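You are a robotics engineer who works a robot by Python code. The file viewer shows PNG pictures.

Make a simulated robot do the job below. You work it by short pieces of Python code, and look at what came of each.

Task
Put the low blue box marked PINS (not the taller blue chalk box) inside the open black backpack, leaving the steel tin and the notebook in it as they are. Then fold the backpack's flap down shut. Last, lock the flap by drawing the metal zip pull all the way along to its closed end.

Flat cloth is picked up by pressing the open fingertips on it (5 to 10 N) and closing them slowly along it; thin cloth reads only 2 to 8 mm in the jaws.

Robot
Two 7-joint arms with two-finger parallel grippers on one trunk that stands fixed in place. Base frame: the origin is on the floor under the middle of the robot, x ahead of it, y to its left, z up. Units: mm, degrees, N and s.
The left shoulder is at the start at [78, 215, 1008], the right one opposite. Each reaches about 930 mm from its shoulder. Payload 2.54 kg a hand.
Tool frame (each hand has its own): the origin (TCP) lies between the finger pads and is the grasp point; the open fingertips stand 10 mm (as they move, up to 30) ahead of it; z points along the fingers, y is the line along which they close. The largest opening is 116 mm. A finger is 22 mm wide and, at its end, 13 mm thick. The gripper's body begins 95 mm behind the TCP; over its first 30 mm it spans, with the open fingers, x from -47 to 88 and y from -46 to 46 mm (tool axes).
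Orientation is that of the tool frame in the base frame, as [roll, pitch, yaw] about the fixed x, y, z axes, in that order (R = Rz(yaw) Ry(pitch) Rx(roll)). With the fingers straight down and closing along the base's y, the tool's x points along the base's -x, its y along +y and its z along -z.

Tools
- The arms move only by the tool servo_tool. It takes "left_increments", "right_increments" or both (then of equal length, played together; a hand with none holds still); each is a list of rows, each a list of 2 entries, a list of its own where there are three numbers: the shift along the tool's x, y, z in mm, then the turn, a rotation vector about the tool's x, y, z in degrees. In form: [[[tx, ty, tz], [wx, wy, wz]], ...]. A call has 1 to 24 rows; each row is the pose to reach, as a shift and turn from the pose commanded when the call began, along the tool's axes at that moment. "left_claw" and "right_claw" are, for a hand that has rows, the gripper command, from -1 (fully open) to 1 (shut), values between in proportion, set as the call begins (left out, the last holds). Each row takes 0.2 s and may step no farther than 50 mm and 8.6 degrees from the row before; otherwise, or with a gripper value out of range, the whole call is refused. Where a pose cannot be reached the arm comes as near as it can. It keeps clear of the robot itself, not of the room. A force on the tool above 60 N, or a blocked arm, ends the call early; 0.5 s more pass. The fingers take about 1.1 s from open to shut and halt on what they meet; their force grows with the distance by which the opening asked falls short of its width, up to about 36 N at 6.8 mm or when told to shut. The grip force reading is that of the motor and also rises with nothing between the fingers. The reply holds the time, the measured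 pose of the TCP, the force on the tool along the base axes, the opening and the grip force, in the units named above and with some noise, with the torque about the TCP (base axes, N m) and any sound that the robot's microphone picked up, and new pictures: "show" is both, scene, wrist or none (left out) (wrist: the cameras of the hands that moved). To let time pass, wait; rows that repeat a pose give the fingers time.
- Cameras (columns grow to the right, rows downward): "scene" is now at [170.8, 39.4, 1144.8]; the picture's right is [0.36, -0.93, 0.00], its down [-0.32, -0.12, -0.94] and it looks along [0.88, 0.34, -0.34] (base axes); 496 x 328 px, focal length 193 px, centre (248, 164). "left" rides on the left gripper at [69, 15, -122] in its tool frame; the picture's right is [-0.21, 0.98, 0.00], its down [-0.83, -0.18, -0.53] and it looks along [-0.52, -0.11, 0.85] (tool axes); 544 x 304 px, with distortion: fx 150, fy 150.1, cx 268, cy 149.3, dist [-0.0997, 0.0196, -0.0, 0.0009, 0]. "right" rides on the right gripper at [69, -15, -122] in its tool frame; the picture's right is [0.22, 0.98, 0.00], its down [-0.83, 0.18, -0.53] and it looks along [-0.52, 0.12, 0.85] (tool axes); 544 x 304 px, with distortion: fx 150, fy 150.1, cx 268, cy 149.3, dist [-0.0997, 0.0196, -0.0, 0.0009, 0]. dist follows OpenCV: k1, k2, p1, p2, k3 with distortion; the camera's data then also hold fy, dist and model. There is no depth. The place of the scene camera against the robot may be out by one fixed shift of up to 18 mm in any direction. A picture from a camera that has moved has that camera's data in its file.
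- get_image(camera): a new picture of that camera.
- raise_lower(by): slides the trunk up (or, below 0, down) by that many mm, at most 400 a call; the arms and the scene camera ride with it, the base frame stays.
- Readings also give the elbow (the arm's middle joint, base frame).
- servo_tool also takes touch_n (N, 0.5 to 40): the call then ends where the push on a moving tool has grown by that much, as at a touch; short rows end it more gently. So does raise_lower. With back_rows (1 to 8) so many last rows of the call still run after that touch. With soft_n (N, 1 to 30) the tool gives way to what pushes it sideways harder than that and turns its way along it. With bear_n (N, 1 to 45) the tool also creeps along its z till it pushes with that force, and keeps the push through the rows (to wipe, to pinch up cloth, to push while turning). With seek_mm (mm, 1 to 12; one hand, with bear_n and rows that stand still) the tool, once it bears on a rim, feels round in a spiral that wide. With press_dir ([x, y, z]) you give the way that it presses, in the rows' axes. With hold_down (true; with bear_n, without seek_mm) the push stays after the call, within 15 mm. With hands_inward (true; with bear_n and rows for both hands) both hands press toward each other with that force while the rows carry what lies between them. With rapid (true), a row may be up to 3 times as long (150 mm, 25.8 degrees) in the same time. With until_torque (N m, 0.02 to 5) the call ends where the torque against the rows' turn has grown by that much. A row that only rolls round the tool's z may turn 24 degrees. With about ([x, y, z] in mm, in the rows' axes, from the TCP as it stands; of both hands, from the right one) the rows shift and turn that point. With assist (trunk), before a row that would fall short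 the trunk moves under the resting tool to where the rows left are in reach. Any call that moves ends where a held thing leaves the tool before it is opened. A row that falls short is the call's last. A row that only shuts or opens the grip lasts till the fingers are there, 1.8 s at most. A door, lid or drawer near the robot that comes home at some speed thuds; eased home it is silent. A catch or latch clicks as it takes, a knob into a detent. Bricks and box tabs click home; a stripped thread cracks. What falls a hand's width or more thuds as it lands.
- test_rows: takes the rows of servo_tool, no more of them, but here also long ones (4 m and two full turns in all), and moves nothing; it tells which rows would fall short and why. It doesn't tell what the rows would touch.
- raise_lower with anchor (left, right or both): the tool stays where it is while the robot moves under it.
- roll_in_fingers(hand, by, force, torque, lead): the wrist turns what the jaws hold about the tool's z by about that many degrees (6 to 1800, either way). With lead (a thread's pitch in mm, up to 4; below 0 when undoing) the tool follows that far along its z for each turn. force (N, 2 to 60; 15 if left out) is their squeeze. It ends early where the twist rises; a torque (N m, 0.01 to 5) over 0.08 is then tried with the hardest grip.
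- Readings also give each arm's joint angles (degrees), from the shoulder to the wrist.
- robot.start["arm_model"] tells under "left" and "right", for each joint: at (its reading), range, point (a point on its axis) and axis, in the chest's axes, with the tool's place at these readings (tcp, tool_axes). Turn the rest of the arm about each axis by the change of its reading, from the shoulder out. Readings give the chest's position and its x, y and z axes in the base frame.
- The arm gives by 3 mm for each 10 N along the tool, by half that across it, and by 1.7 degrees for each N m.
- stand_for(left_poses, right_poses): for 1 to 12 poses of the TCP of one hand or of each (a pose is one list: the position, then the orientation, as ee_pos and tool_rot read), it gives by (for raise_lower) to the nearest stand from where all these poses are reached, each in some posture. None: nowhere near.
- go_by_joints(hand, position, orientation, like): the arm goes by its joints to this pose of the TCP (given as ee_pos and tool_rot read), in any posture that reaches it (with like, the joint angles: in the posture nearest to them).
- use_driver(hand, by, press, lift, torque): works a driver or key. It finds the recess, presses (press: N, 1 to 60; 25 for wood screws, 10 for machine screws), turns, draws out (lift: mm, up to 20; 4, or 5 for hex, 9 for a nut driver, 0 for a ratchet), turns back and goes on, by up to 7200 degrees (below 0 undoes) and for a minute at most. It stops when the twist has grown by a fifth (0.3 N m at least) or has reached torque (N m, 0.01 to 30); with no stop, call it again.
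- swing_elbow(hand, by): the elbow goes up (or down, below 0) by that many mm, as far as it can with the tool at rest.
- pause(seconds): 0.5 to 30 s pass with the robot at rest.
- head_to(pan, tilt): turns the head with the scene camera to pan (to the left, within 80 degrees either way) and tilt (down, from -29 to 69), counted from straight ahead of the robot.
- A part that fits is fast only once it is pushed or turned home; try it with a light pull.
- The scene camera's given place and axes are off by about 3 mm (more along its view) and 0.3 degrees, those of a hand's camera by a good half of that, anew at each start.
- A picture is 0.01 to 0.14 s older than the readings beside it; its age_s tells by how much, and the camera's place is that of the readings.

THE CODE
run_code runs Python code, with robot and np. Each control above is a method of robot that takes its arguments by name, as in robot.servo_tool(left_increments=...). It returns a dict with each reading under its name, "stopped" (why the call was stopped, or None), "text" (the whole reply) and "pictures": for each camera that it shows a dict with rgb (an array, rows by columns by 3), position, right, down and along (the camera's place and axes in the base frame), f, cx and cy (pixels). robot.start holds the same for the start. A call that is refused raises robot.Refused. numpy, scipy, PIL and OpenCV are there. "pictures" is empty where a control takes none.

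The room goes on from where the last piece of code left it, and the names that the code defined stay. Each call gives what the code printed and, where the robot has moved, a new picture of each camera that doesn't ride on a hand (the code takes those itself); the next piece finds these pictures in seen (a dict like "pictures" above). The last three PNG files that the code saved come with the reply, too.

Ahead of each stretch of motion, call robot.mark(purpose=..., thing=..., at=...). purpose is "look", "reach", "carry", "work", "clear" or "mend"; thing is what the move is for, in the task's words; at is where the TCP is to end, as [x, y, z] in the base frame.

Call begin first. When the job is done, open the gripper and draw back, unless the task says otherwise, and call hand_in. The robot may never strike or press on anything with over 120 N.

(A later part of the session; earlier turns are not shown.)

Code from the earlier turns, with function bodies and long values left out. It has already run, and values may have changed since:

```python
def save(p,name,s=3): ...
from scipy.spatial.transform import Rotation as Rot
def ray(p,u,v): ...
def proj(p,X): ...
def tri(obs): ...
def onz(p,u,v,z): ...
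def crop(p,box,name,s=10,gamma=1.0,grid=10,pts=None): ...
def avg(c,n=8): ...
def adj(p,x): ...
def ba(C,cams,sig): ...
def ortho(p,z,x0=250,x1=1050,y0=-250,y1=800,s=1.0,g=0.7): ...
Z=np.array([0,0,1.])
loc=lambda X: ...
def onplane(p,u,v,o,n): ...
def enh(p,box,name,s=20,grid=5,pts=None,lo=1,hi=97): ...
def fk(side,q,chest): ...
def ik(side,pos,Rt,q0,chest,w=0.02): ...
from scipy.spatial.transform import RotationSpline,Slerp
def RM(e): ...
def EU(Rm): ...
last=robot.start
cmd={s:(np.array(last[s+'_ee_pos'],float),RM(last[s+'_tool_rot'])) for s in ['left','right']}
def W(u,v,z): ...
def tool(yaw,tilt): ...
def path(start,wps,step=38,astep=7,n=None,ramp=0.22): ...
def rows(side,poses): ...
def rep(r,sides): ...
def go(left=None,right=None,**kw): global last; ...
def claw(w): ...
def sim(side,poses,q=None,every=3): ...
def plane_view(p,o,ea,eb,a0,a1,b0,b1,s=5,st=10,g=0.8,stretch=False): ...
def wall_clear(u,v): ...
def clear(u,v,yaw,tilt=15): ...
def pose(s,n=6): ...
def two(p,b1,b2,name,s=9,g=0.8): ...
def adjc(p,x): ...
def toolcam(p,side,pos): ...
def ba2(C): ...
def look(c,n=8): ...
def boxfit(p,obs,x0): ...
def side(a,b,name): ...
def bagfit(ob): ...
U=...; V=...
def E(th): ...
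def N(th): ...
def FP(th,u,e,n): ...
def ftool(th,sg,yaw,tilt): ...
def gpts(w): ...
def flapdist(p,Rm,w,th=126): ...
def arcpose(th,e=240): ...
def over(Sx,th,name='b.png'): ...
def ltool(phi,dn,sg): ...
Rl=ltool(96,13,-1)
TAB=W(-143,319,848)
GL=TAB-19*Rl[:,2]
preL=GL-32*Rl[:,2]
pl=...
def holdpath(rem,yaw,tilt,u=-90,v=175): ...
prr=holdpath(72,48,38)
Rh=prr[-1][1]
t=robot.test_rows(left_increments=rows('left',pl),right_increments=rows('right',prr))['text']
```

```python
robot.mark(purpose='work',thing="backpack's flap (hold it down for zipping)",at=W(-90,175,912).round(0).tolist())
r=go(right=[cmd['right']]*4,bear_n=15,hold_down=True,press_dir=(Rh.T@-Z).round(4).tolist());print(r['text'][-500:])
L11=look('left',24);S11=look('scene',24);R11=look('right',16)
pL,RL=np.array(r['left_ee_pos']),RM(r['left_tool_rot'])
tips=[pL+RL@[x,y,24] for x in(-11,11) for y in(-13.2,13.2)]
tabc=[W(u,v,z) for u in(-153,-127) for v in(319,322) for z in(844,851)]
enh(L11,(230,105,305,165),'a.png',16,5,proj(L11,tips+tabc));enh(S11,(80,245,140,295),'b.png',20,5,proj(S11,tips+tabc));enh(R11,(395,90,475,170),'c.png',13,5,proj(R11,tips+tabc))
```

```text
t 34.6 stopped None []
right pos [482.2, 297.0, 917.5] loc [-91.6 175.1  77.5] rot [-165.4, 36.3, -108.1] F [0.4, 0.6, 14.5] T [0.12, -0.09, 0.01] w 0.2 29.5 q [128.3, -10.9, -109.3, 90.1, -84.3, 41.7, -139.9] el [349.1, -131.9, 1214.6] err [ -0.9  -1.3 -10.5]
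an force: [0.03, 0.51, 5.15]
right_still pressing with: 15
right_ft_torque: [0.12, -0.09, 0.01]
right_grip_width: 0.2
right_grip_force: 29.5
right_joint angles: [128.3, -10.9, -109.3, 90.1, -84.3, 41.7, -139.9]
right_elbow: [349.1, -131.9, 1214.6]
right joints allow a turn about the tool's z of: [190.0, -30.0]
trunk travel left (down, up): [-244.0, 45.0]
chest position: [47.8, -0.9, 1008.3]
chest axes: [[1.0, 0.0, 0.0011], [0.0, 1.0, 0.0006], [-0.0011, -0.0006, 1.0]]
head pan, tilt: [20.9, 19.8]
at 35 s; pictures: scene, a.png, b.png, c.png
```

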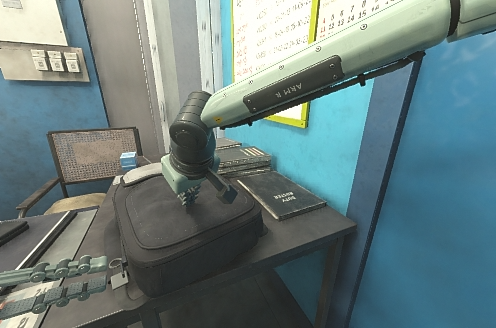

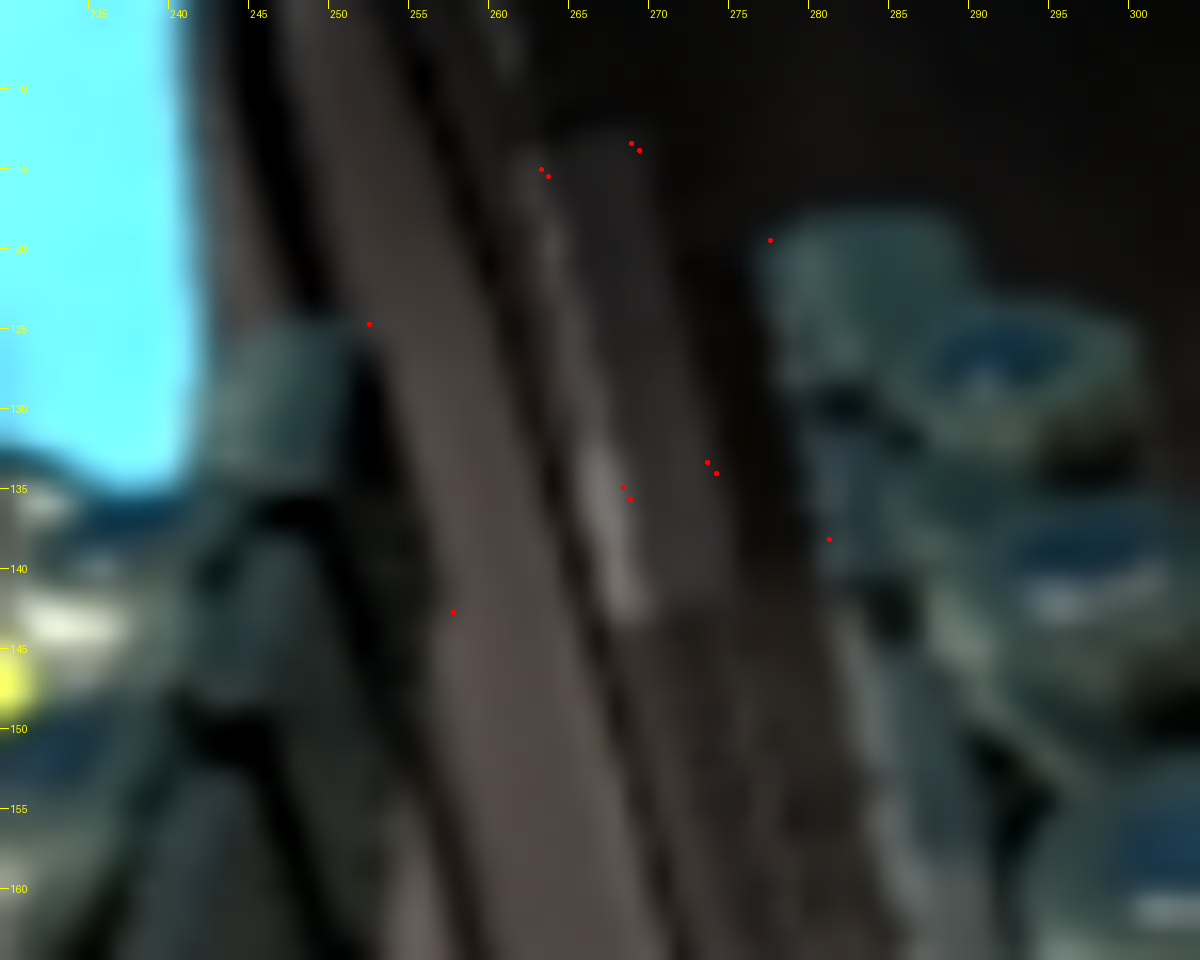

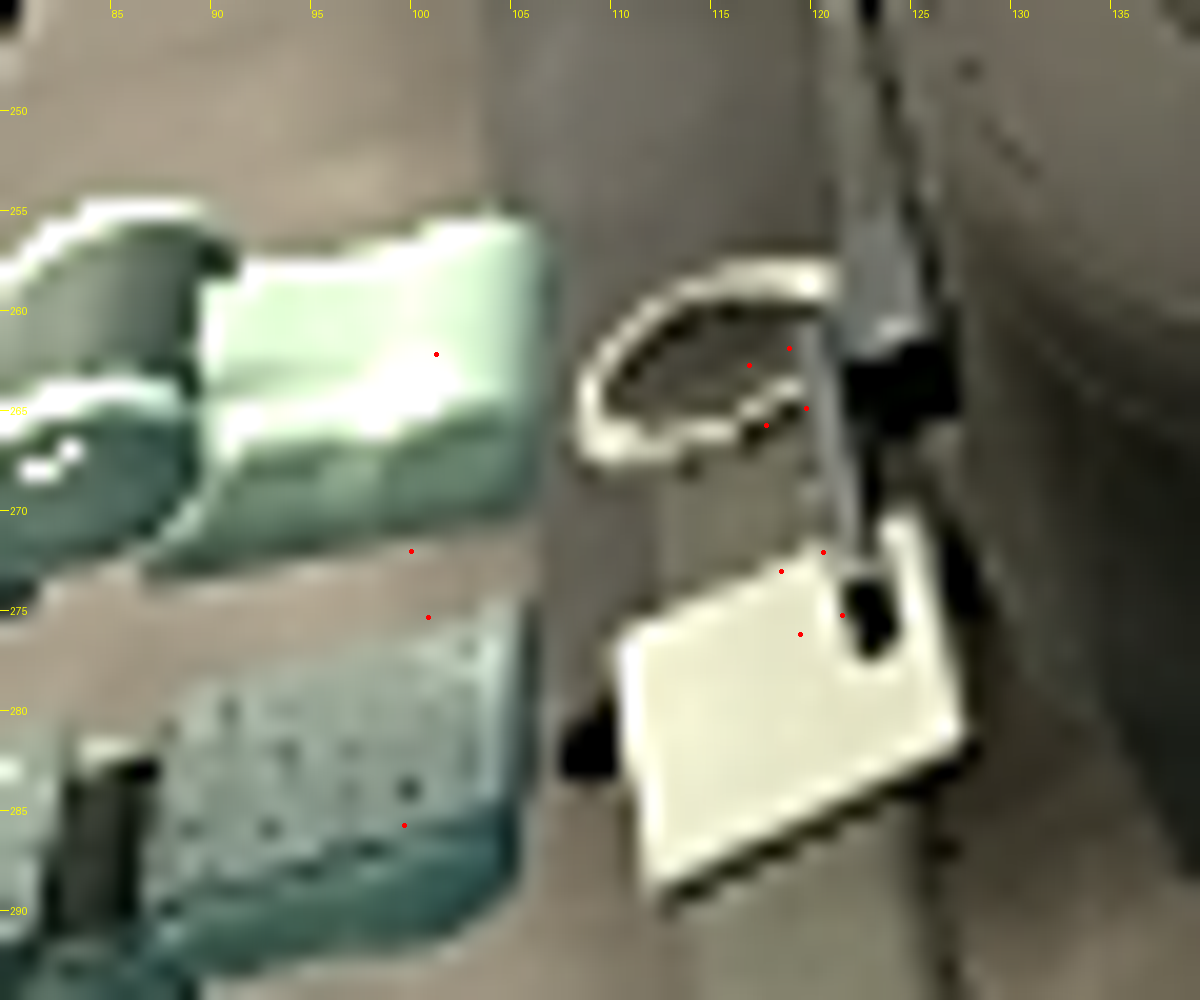

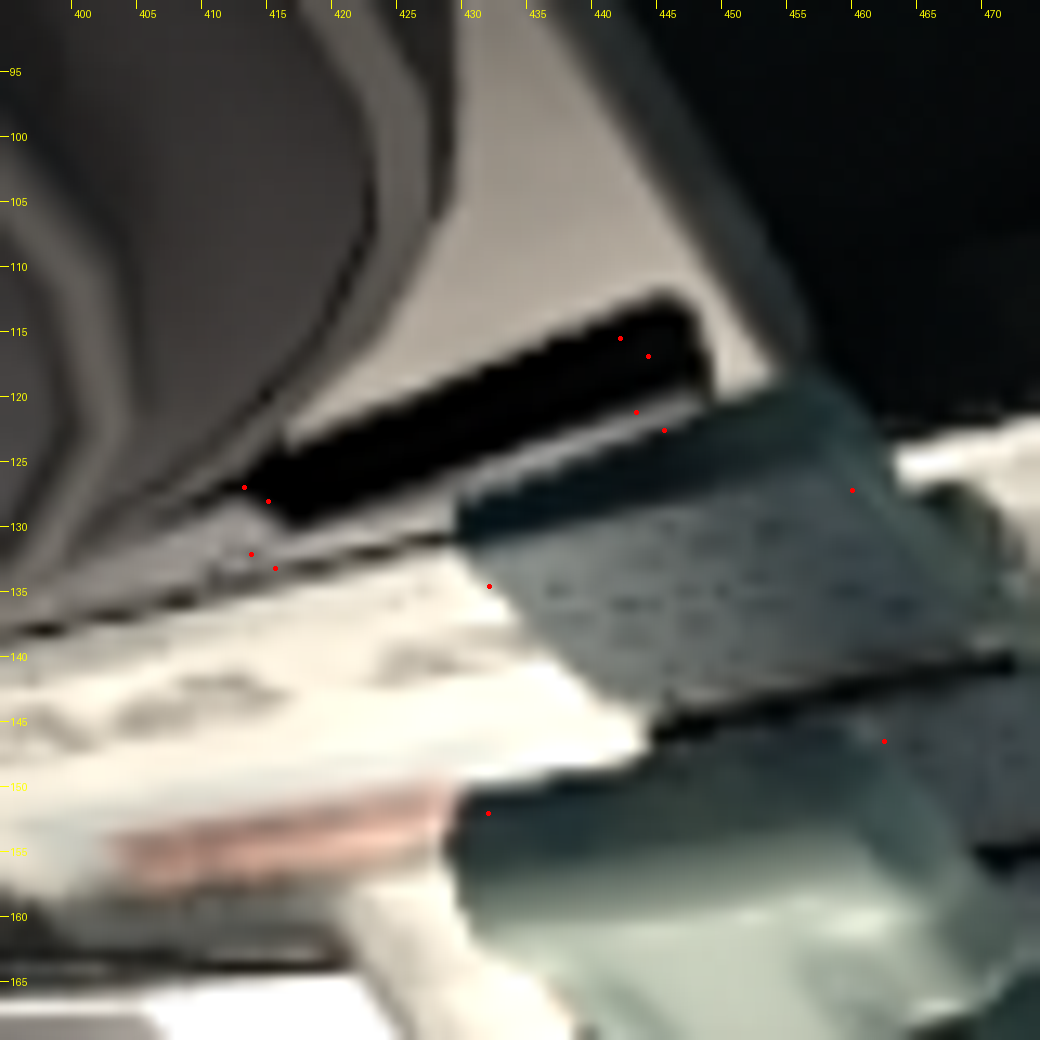

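```python
for n,o in {'tab end top':[(S11,122.7,273),(L11,263,114),(R11,449.5,121)],'tab end SL':[(S11,122.7,273),(L11,263,114)],'tab root':[(S11,120,260.5),(L11,269,143.5)],'tip+':[(S11,105,284.8),(L11,276.5,118.5),(R11,458,124.5)],'tip+ SL':[(S11,105,284.8),(L11,276.5,118.5)],'tip-':[(S11,106,274.3),(R11,429.5,131.5),(L11,280,138)],'up+':[(S11,105.5,270.5),(L11,252.5,125)]}.items():
    x,e=tri(o);print(n,loc(x).round(1),'tool',(RL.T@(x-pL)).round(1),e)
print('track',[loc(onz(S11,u,v,848)).round(1) for u,v in [(112,197),(121.5,250),(123.5,259),(122.8,274.7)]])
print('flap edge',[loc(onz(S11,u,v,852)).round(1) for u,v in [(113.5,203),(119,226),(124,250)]])
enh(S11,(100,175,150,285),'a.png',11,5,hi=90)
enh(L11,(230,90,330,240),'b.png',8,5,hi=75)
```

```text
tab end top [-155.8  318.3   11.4] tool [12.3 -3.4 52.3] [[-1.3, -0.1], [-0.7, -1.2], [-2.5, -1.1]]
tab end SL [-154.5  316.7   10.1] tool [10.8 -2.4 53.9] [[-0.2, -0.6], [0.4, -0.7]]
tab root [-117.8  318.1   10.2] tool [-25.6  -1.4  48.8] [[-0.9, -1.8], [1.6, -2.4]]
tip+ [-152.1  343.4    0.9] tool [11.2 12.5 29.9] [[-0.7, -0.5], [0.1, -1.0], [-0.9, -0.4]]
tip+ SL [-151.6  342.7    0.4] tool [10.6 12.8 30.6] [[-0.2, -0.6], [0.5, -0.8]]
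tip- [-129.3  340.9    0.6] tool [-11.7  12.7  30. ] [[-0.6, -0.5], [-1.0, 0.4], [0.6, -1.6]]
up+ [-150.6  337.    26.3] tool [  9.1 -13.7  30.4] [[-0.3, -0.7], [0.6, -0.9]]
track [array([156.8, 310. ,   8. ]), array([-93.6, 312.2,   8. ]), array([-120.7,  312. ,    8. ]), array([-157.3,  317. ,    8. ])]
flap edge [array([107.4, 309.3,  12. ]), array([-13.8, 308. ,  12. ]), array([-101.8,  308.4,   12. ])]
at 35 s; pictures: a.png, b.png
```

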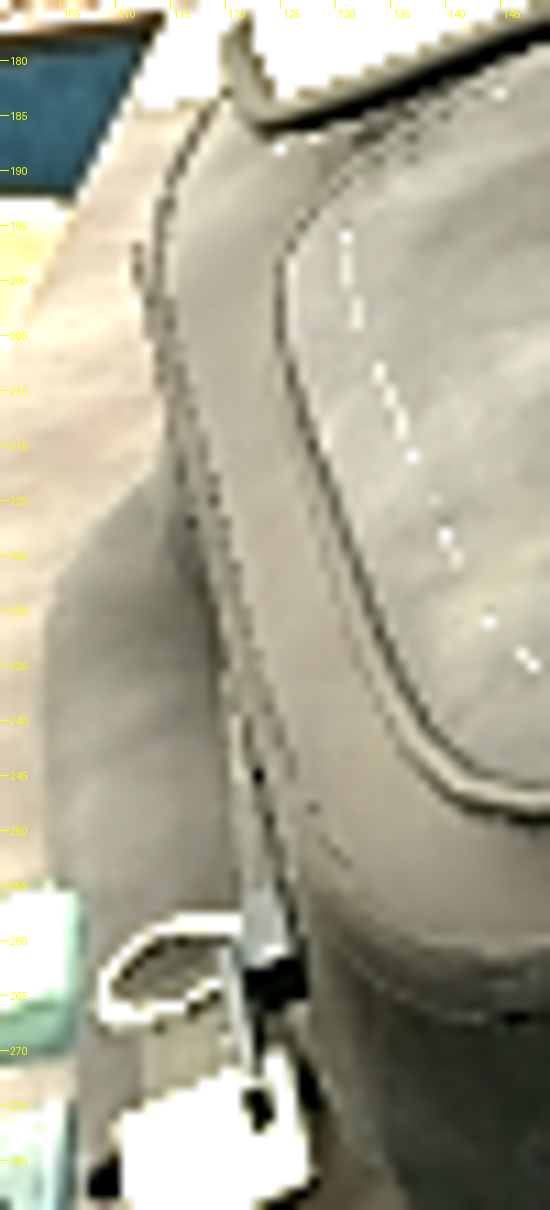

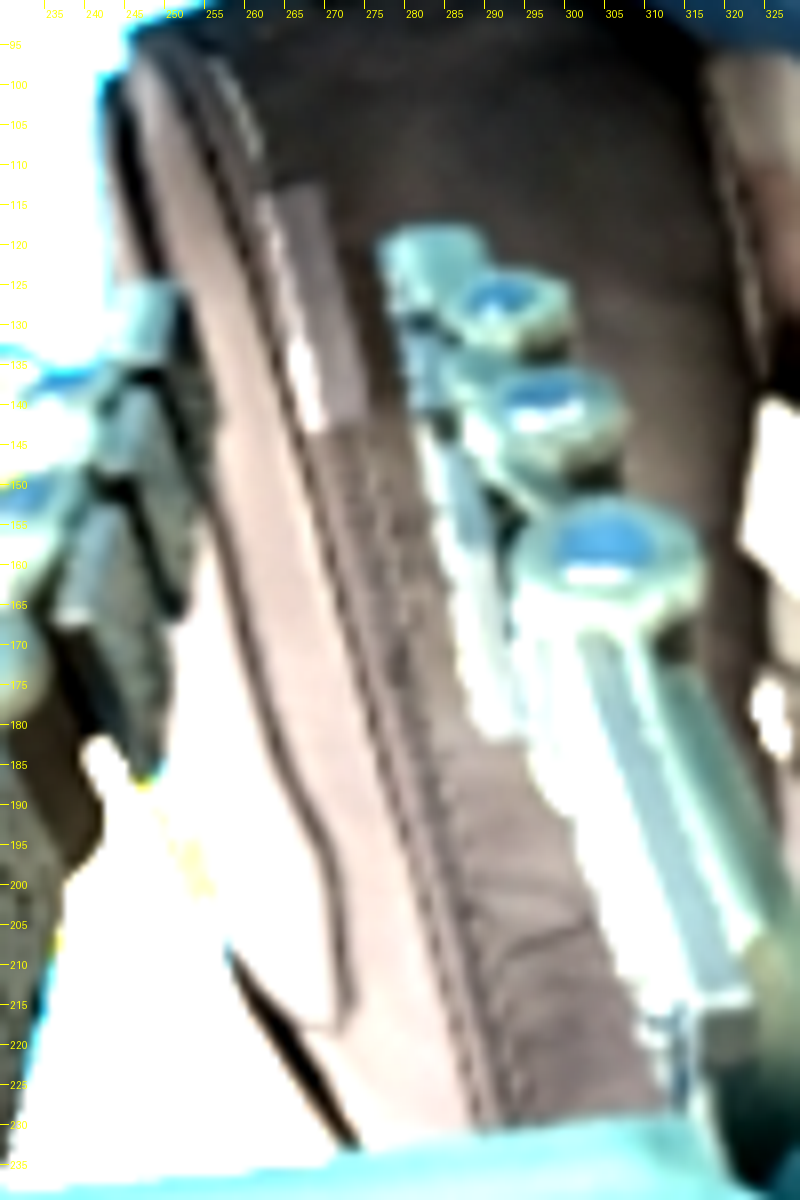

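```python
cmd['left']=(pL,Rl);cmd['right']=(np.array(last['right_ee_pos']),Rh)
GL=pL+Rl@[0,0.8,27]
robot.mark(purpose='reach',thing='metal zip pull',at=GL.round(0).tolist())
r=go(left=path(cmd['left'],[(GL,Rl)],n=4),left_claw=claw(19))
if np.linalg.norm(r['left_force'])<3:
    r=go(left=[cmd['left']],left_claw=1)
print(r['right_force'])
L12=look('left',12);S12=look('scene',12);R12=look('right',12)
enh(L12,(230,95,305,165),'a.png',14,5);enh(S12,(90,245,150,295),'b.png',20,5);enh(R12,(385,80,475,170),'c.png',12,5)
```

```text
t 36.3 stopped None []
left pos [316.1, 342.9, 853.8] loc [-139.6  340.6   13.8] rot [-102.7, 0.0, -127.6] F [0.2, -0.3, -0.5] T [0.01, 0.05, -0.01] w 19.1 0.1 q [150.0, 38.0, 112.0, 136.4, 70.6, 91.2, 83.6] el [214.5, 443.2, 1235.3] err [2.3 0.2 1.1]
t 37.1 stopped None []
left pos [315.5, 342.4, 853.3] loc [-140.3  340.9   13.3] rot [-102.7, 0.1, -127.5] F [0.3, 0.1, 0.1] T [-0.05, -0.05, 0.0] w 11.8 35.8 q [150.1, 37.9, 112.0, 136.5, 70.6, 91.2, 83.6] el [214.5, 443.2, 1235.3] err [ 1.7 -0.3  0.6]
[0.4, 0.4, 15.2]
at 37 s; pictures: scene, a.png, b.png, c.png
```

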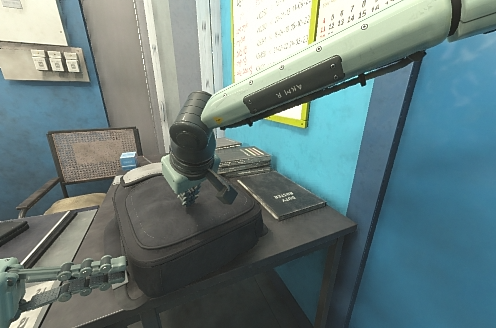

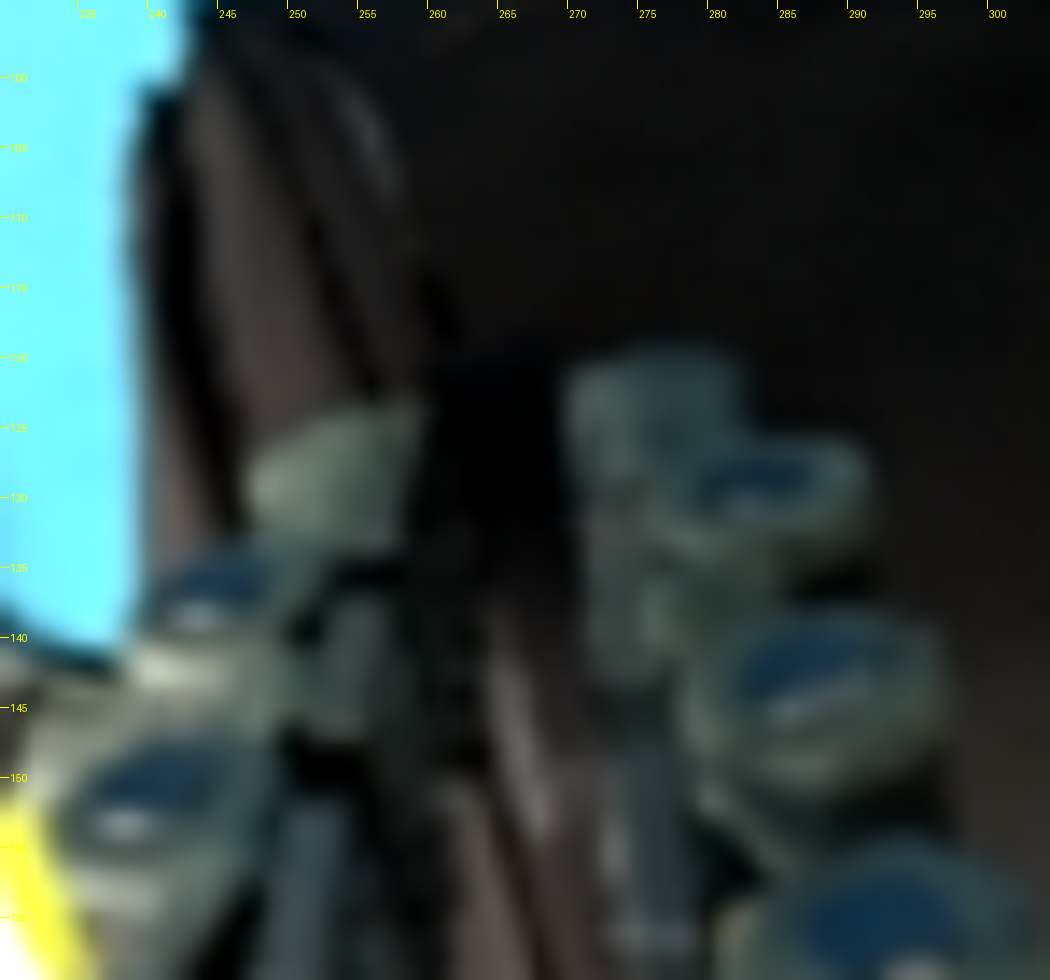

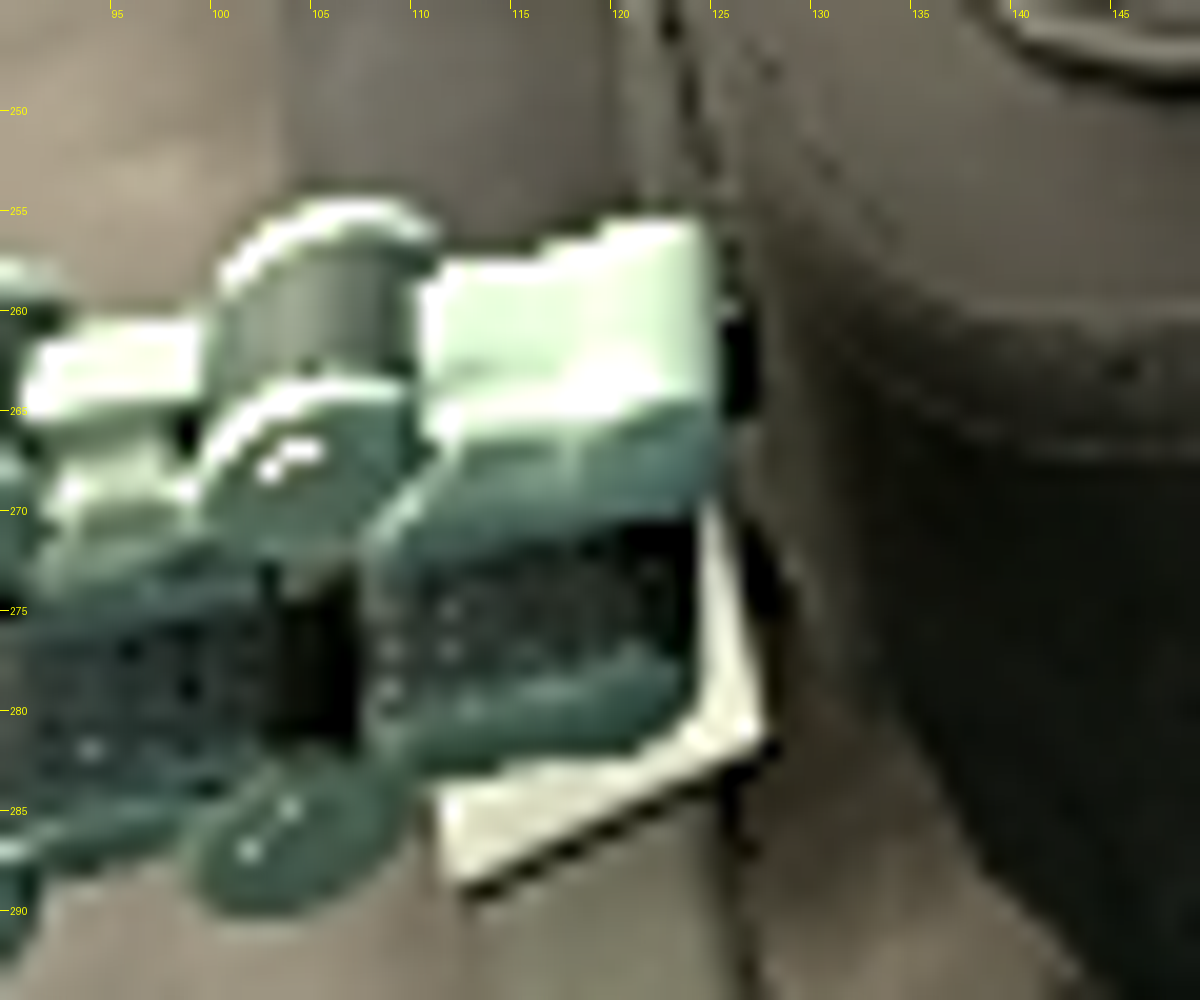

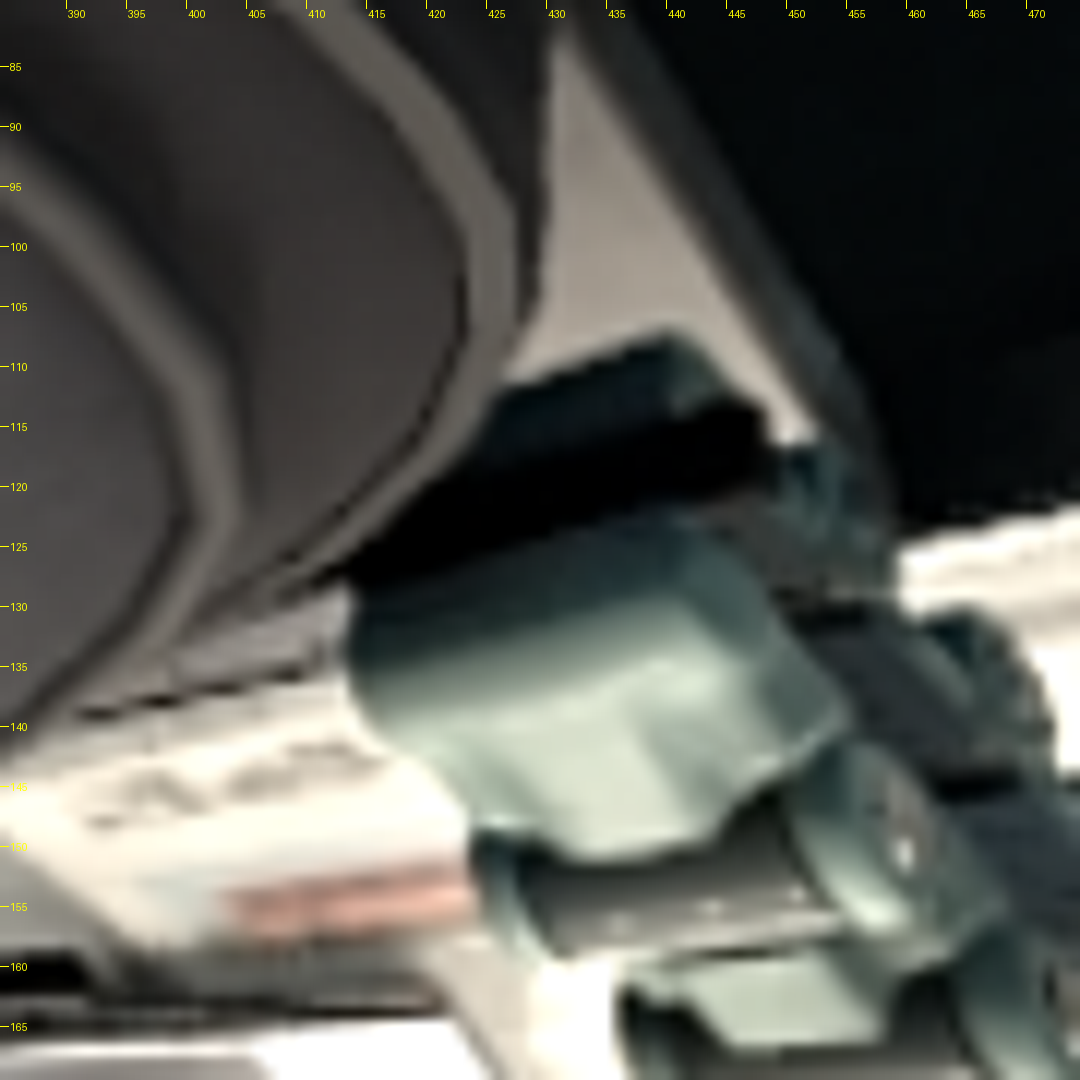

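```python
P0=np.array(last['left_ee_pos']);cmd['left']=(P0,RM(last['left_tool_rot']));Rl=cmd['left'][1]
D=U-0.004*V
robot.mark(purpose='work',thing='metal zip pull',at=(P0+275*D).round(0).tolist())
r=go(left=[(P0+D*d,Rl) for d in (3,7,12,17,22,27,32,37)],touch_n=14);print(r['right_force'],r['right_ee_pos'])
def FL(r,s='left'):f=np.array(r[s+'_force']);return np.array([f@U,f@V,f[2]]).round(1)
print(FL(r),FL(r,'right'))
L12=look('left',12);S12=look('scene',12);R12=look('right',12)
enh(L12,(220,70,315,185),'a.png',10,5);enh(S12,(80,225,150,295),'b.png',16,5);enh(R12,(345,80,475,180),'c.png',10,5)
```

```text
t 39.1 stopped None []
left pos [335.1, 374.6, 854.8] loc [-102.6  341.1   14.8] rot [-102.5, -0.2, -127.7] F [-1.8, -1.5, 2.0] T [-0.15, -0.02, -0.14] w 11.8 35.6 q [149.6, 38.2, 113.8, 130.1, 71.9, 92.4, 89.7] el [218.2, 447.0, 1230.4] err [0.1 0.8 1.5]
[0.7, 1.1, 14.0] [482.1, 297.0, 917.4]
[-2.2  0.7  2. ] [ 1.3 -0.  14. ]
at 39 s; pictures: scene, a.png, b.png, c.png
```

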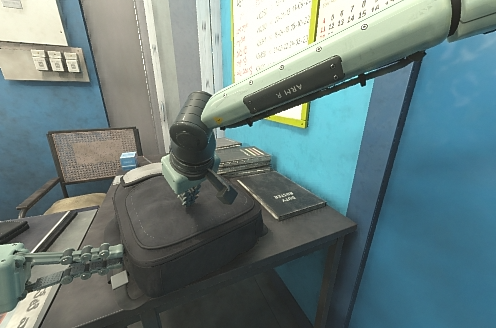

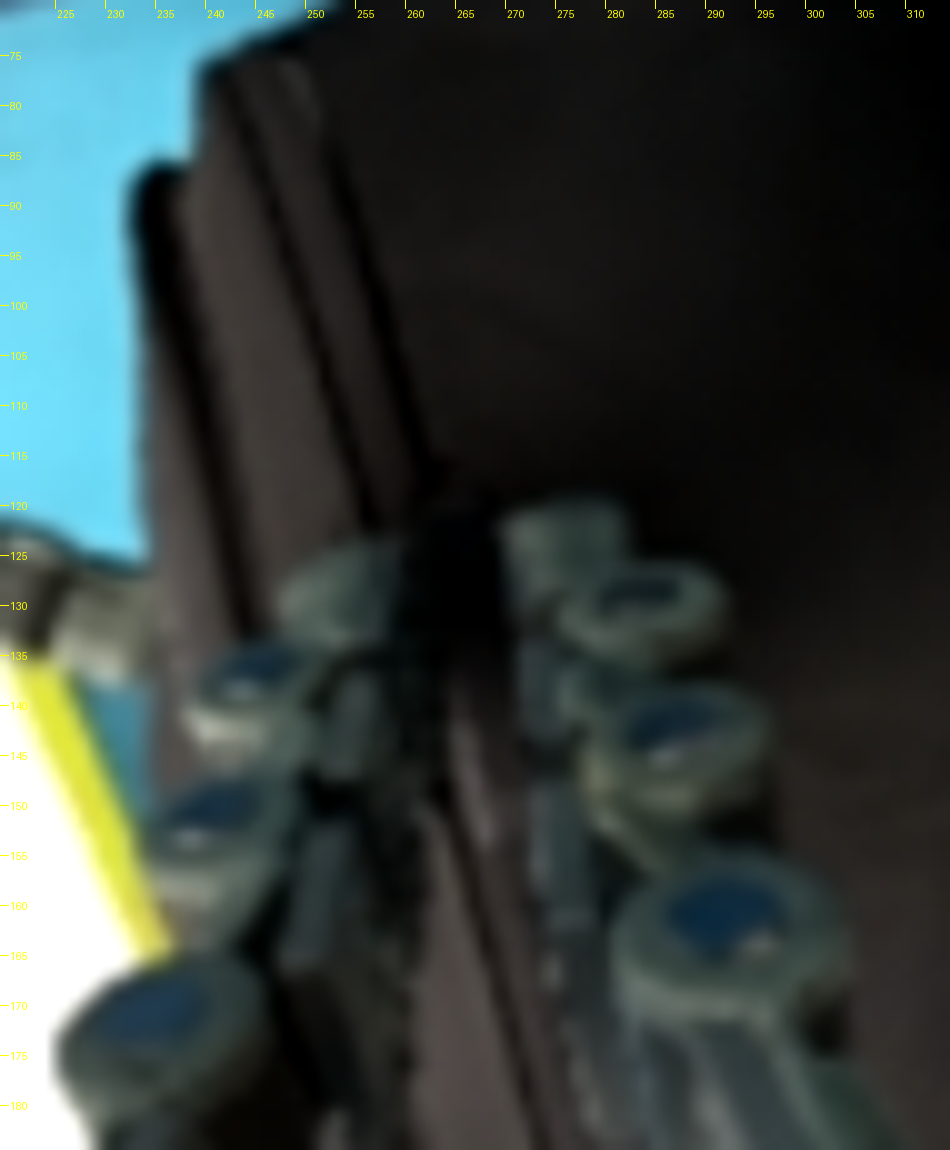

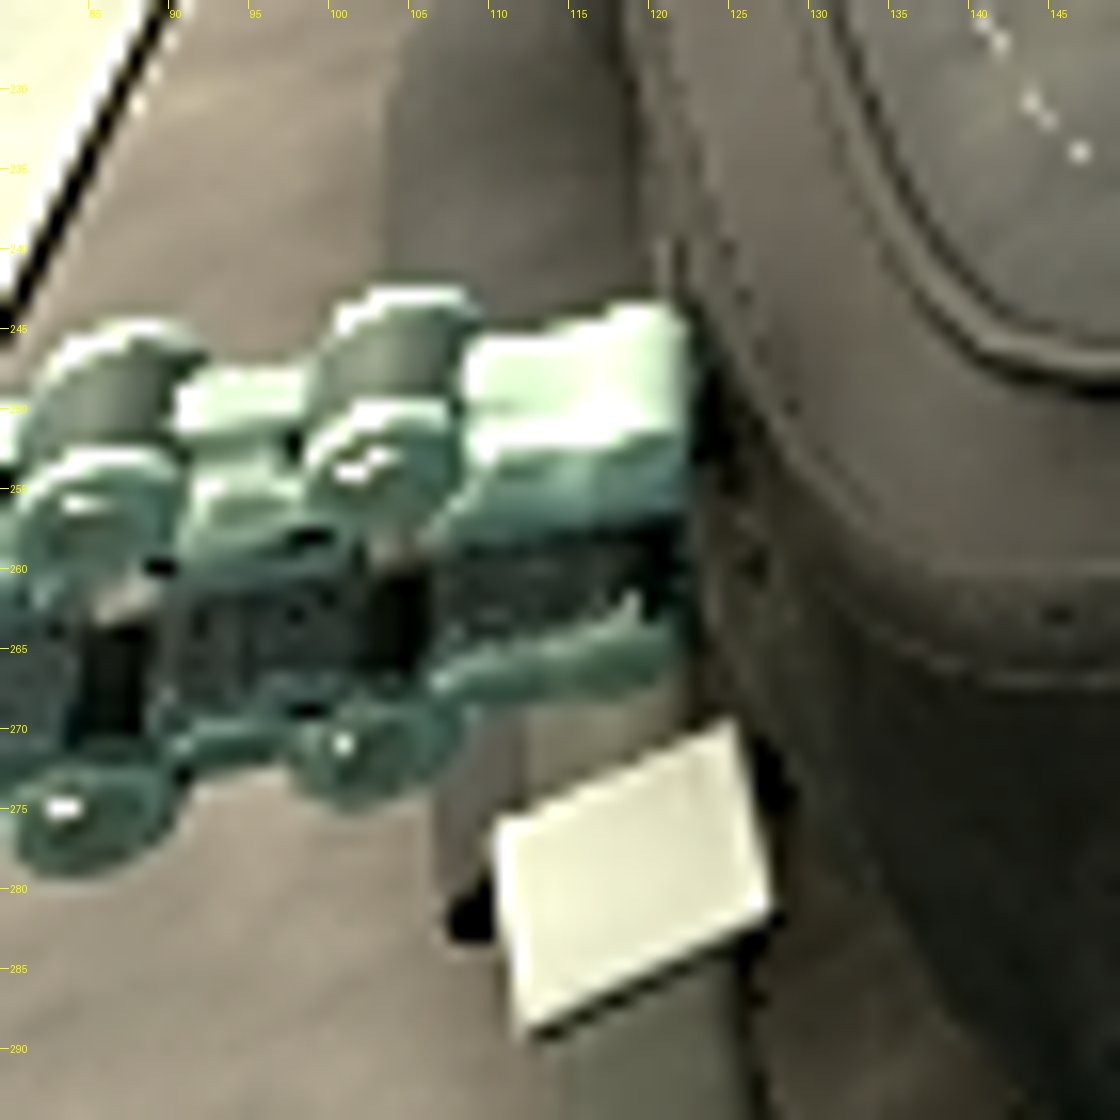

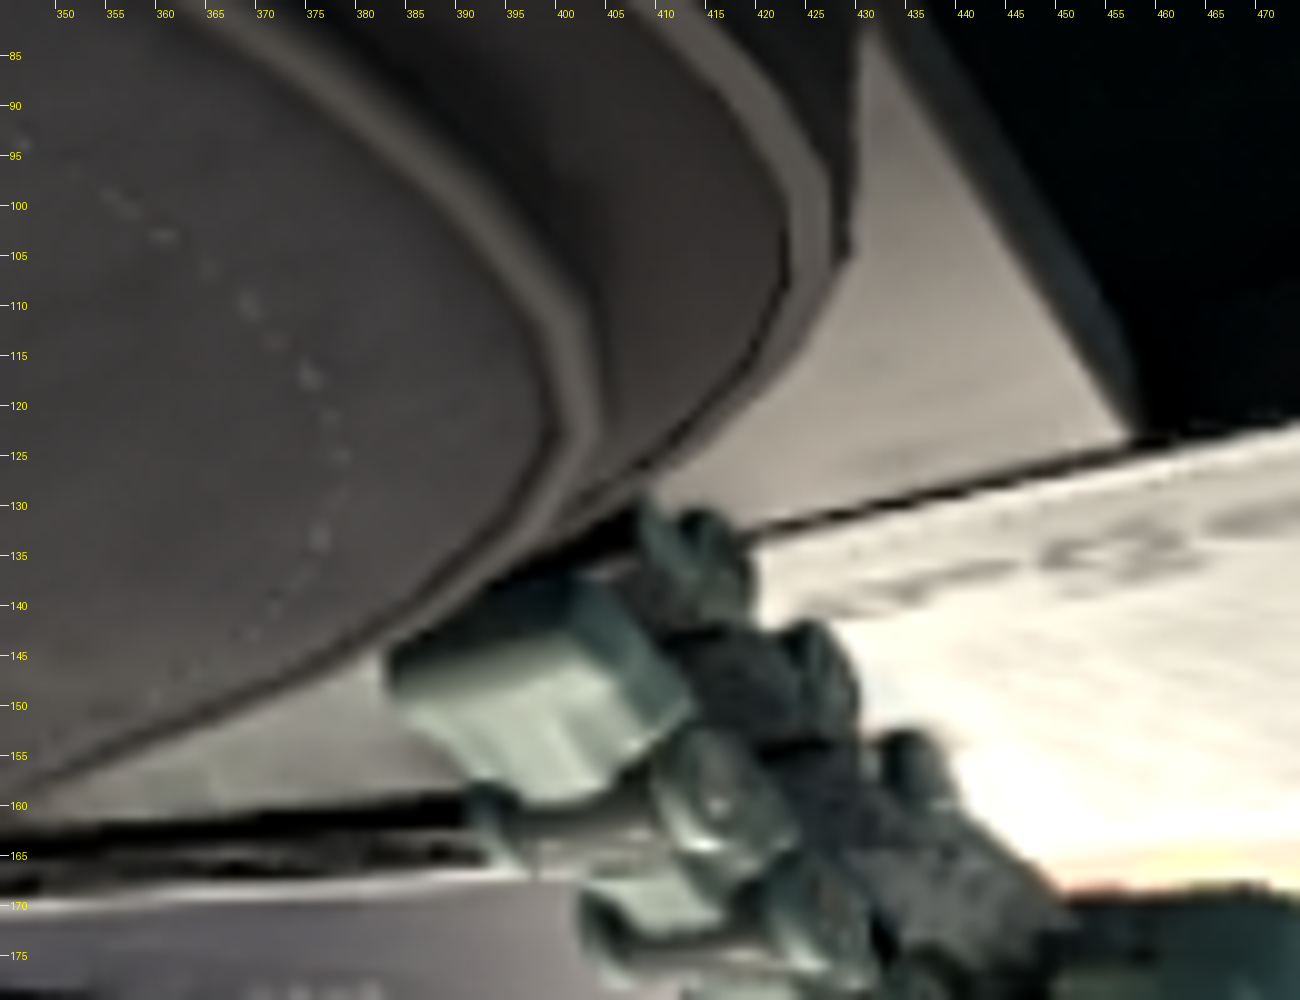

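```python
D=U-0.002*V+0.003*Z
pp=path(cmd['left'],[(cmd['left'][0]+D*190,Rl)],n=15)
r=go(left=pp,soft_n=3);print(FL(r),FL(r,'right'),r['right_ee_pos'])
L13=look('left',12);S13=look('scene',12)
enh(L13,(200,0,330,240),'a.png',5,10,hi=70);enh(S13,(70,170,170,295),'b.png',9,5)
```

```text
t 42.5 stopped None []
left pos [432.6, 537.6, 853.7] loc [ 87.3 343.5  13.7] rot [-102.3, -0.7, -128.2] F [-5.1, -0.6, 1.4] T [-0.02, -0.02, 0.02] w 11.8 36.1 q [142.3, 47.1, 124.2, 92.1, 75.8, 95.6, 118.2] el [223.2, 482.4, 1180.1] err [-2.4  2.2 -0.2]
[-3.2  4.   1.4] [ 1.3 -0.8 14.8] [482.2, 297.0, 917.4]
at 42 s; pictures: scene, a.png, b.png
```

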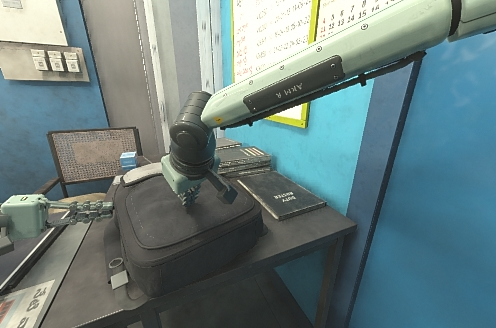

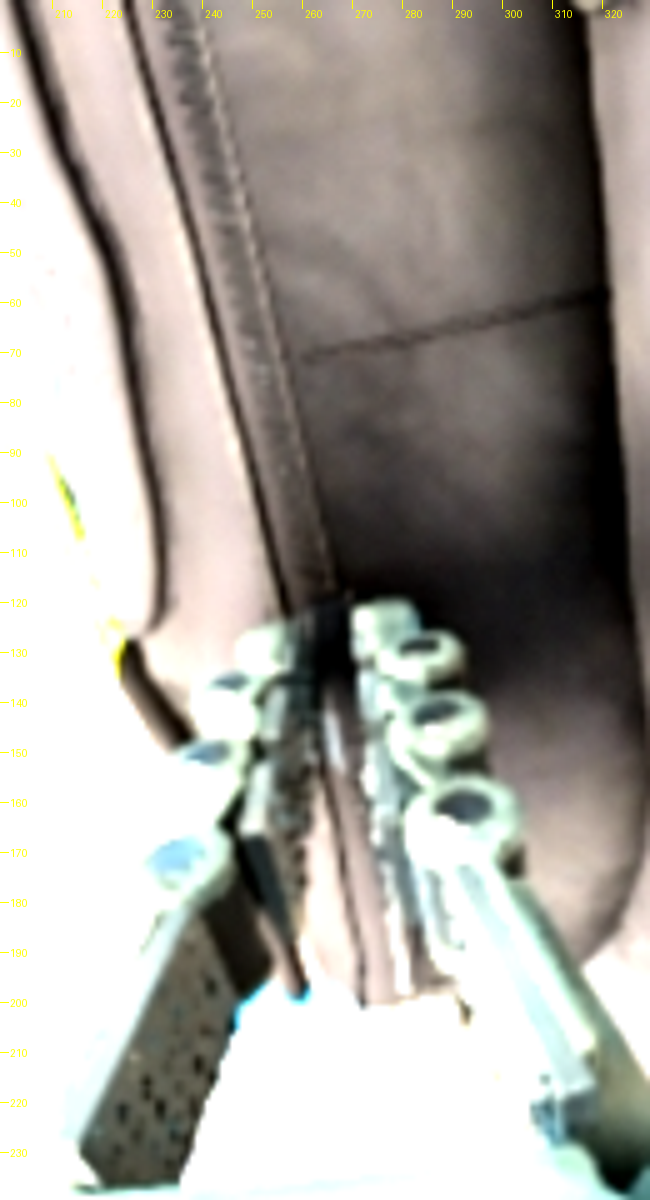

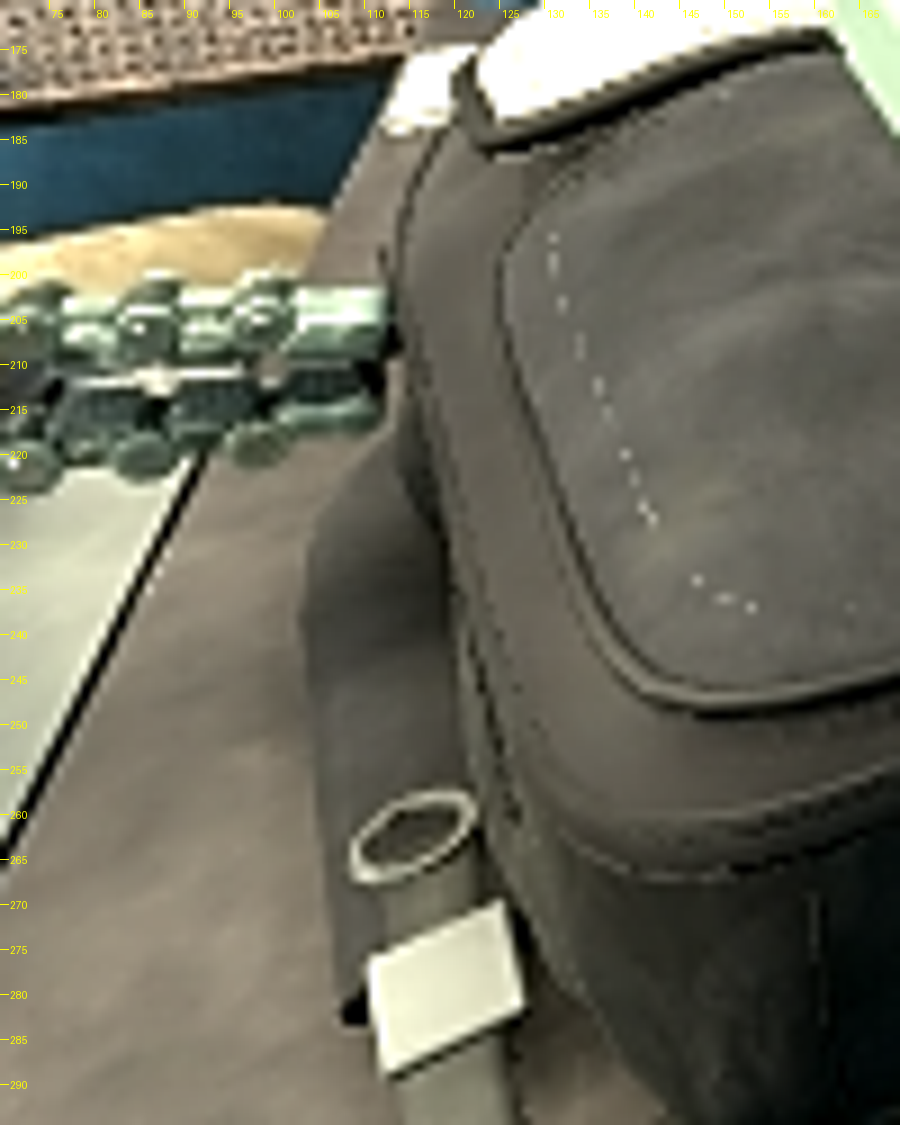

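```python
P1=np.array(last['left_ee_pos']);Rl=RM(last['left_tool_rot']);cmd['left']=(P1,Rl)
D=U+0.025*V+0.003*Z
r=go(left=[(P1+D*d,Rl) for d in np.arange(4,73,4)],touch_n=7);print(FL(r),FL(r,'right'),r['right_ee_pos'],'travel',(np.array(r['left_ee_pos'])-P0)@U)
L14=look('left',16);S14=look('scene',16)
crop(L14,(210,70,320,200),'a.png',9,0.7,10);enh(S14,(70,170,170,295),'b.png',9,5)
```

```text
t 46.2 stopped stopped in row 16 (left hand): the force on the tool changed by as much as was asked; the commanded pose now lies on the row's line, as far along as the tool got []
left pos [462.6, 583.1, 852.7] loc [141.8 341.8  12.7] rot [-102.2, -0.9, -128.2] F [3.0, -1.9, -0.5] T [-0.04, -0.06, -0.01] w 11.8 35.8 q [137.5, 51.8, 129.7, 78.0, 76.3, 96.2, 126.8] el [224.2, 499.8, 1149.9] err [0. 0. 0.]
[-0.  -3.6 -0.5] [ 1.4 -0.4 14.3] [482.5, 299.2, 917.6] travel 282.08853862480817
at 46 s; pictures: scene, a.png, b.png
```

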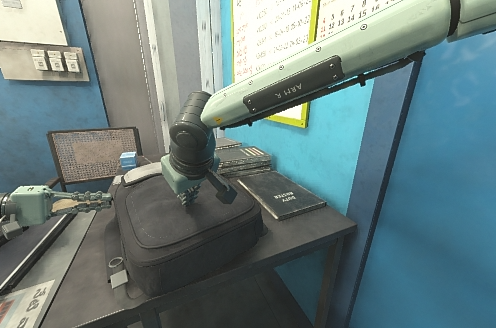

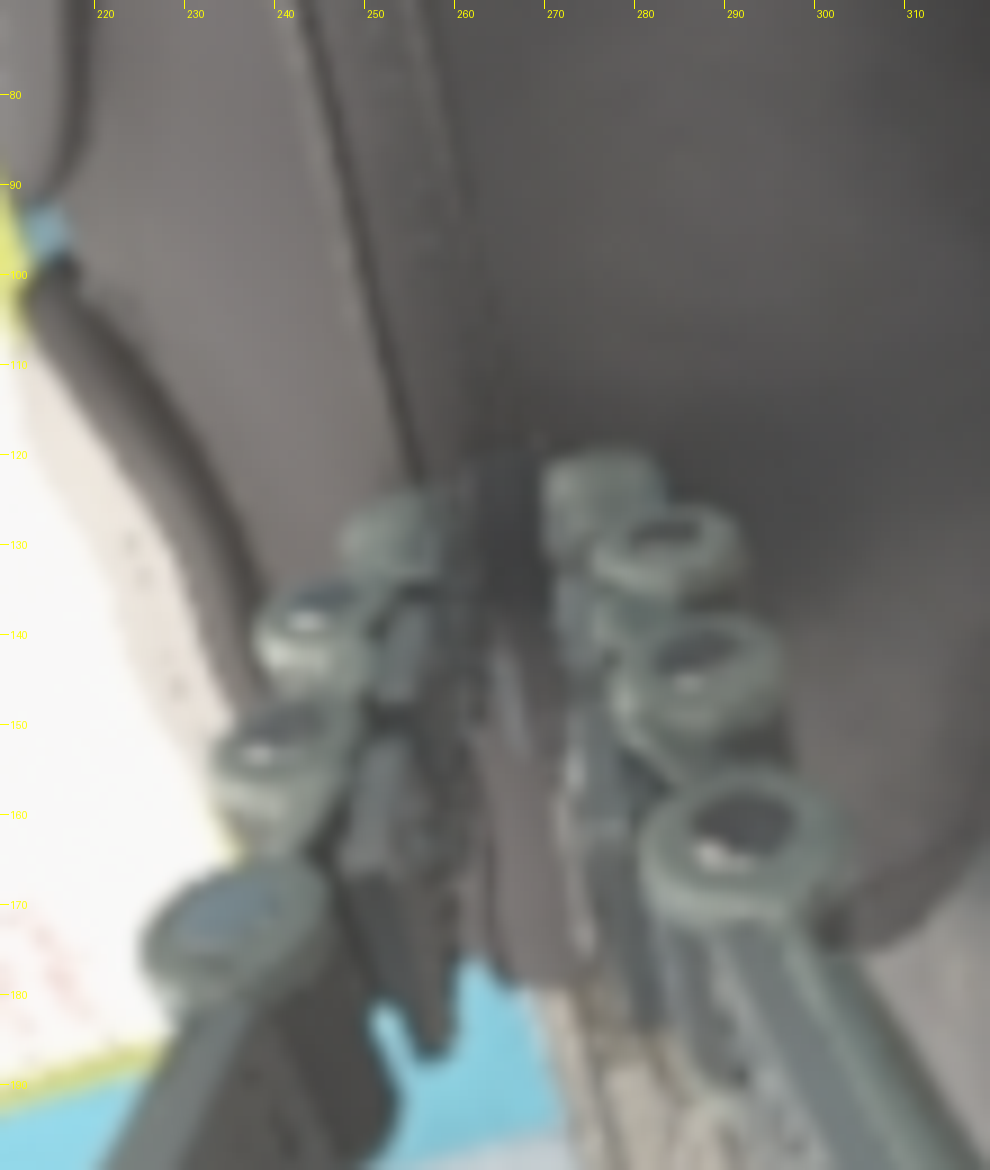

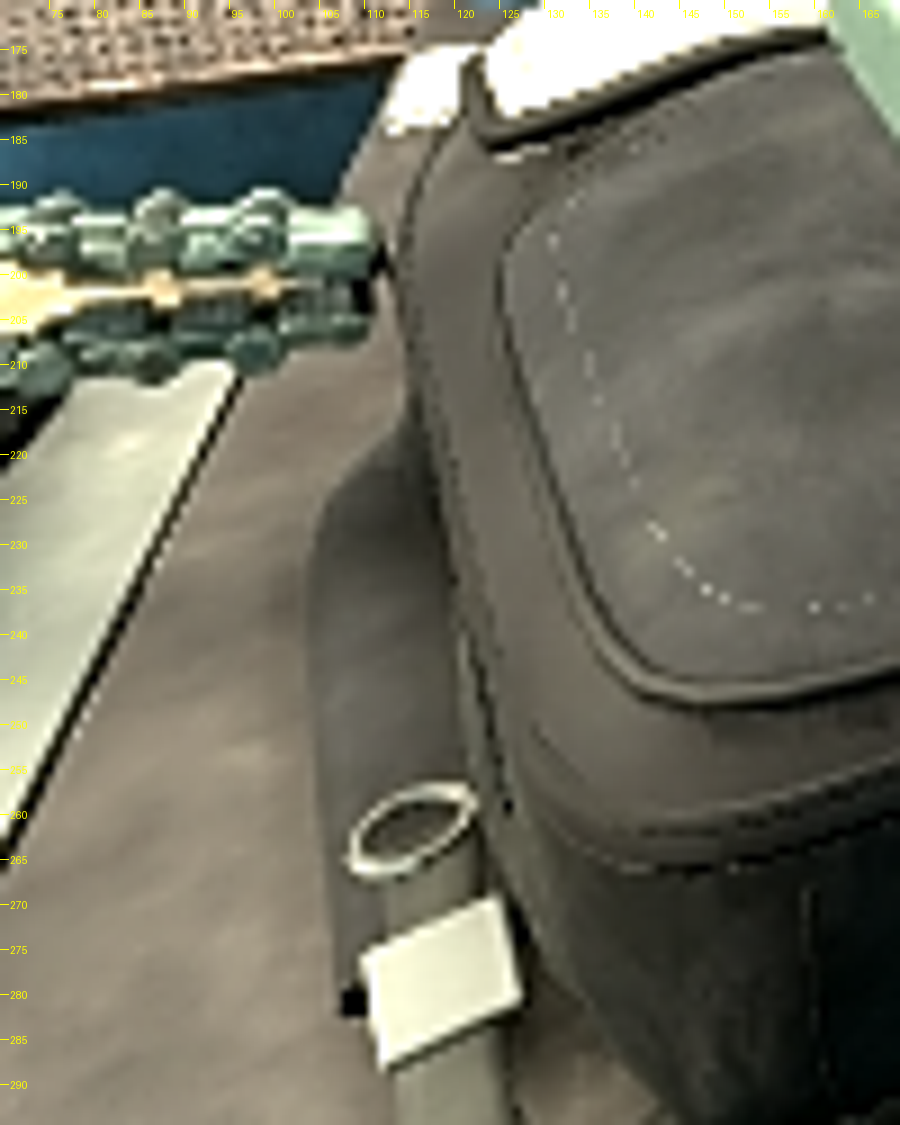

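```python
P2,Rl=cmd['left']
robot.mark(purpose='clear',thing='metal zip pull',at=(P2-100*Rl[:,2]+[0,0,70]).round(0).tolist())
r=go(left=[(P2,Rl)],left_claw=claw(24))
r=go(left=path(cmd['left'],[(P2-45*Rl[:,2],Rl)],n=4),left_claw=claw(50))
L15=look('left',24);S15=look('scene',24)
crop(L15,(0,0,544,304),'a.png',3,0.7,20);enh(S15,(90,175,140,225),'b.png',18,5)
plane_view(L15,W(0,314,840),U,Z,60,230,-30,50,8,10,0.8,True).save('c.png')
```

```text
t 47.5 stopped None []
left pos [460.9, 584.1, 854.0] loc [141.7 343.8  14. ] rot [-102.1, -0.7, -127.7] F [0.5, 0.7, -0.9] T [0.02, 0.0, -0.02] w 24.0 0.0 q [137.9, 51.7, 129.1, 78.8, 76.5, 96.1, 126.3] el [223.4, 498.1, 1151.4] err [-1.7  1.   1.3]
t 48.7 stopped None []
left pos [425.9, 610.3, 863.1] loc [145.7 387.3  23.1] rot [-102.4, -1.2, -127.7] F [0.9, -0.8, -0.9] T [0.01, -0.03, -0.02] w 50.2 0.0 q [139.7, 54.1, 123.4, 75.2, 75.3, 101.0, 127.8] el [210.0, 508.1, 1146.0] err [-2.2 -0.1  0.9]
at 49 s; pictures: scene, a.png, b.png, c.png
```

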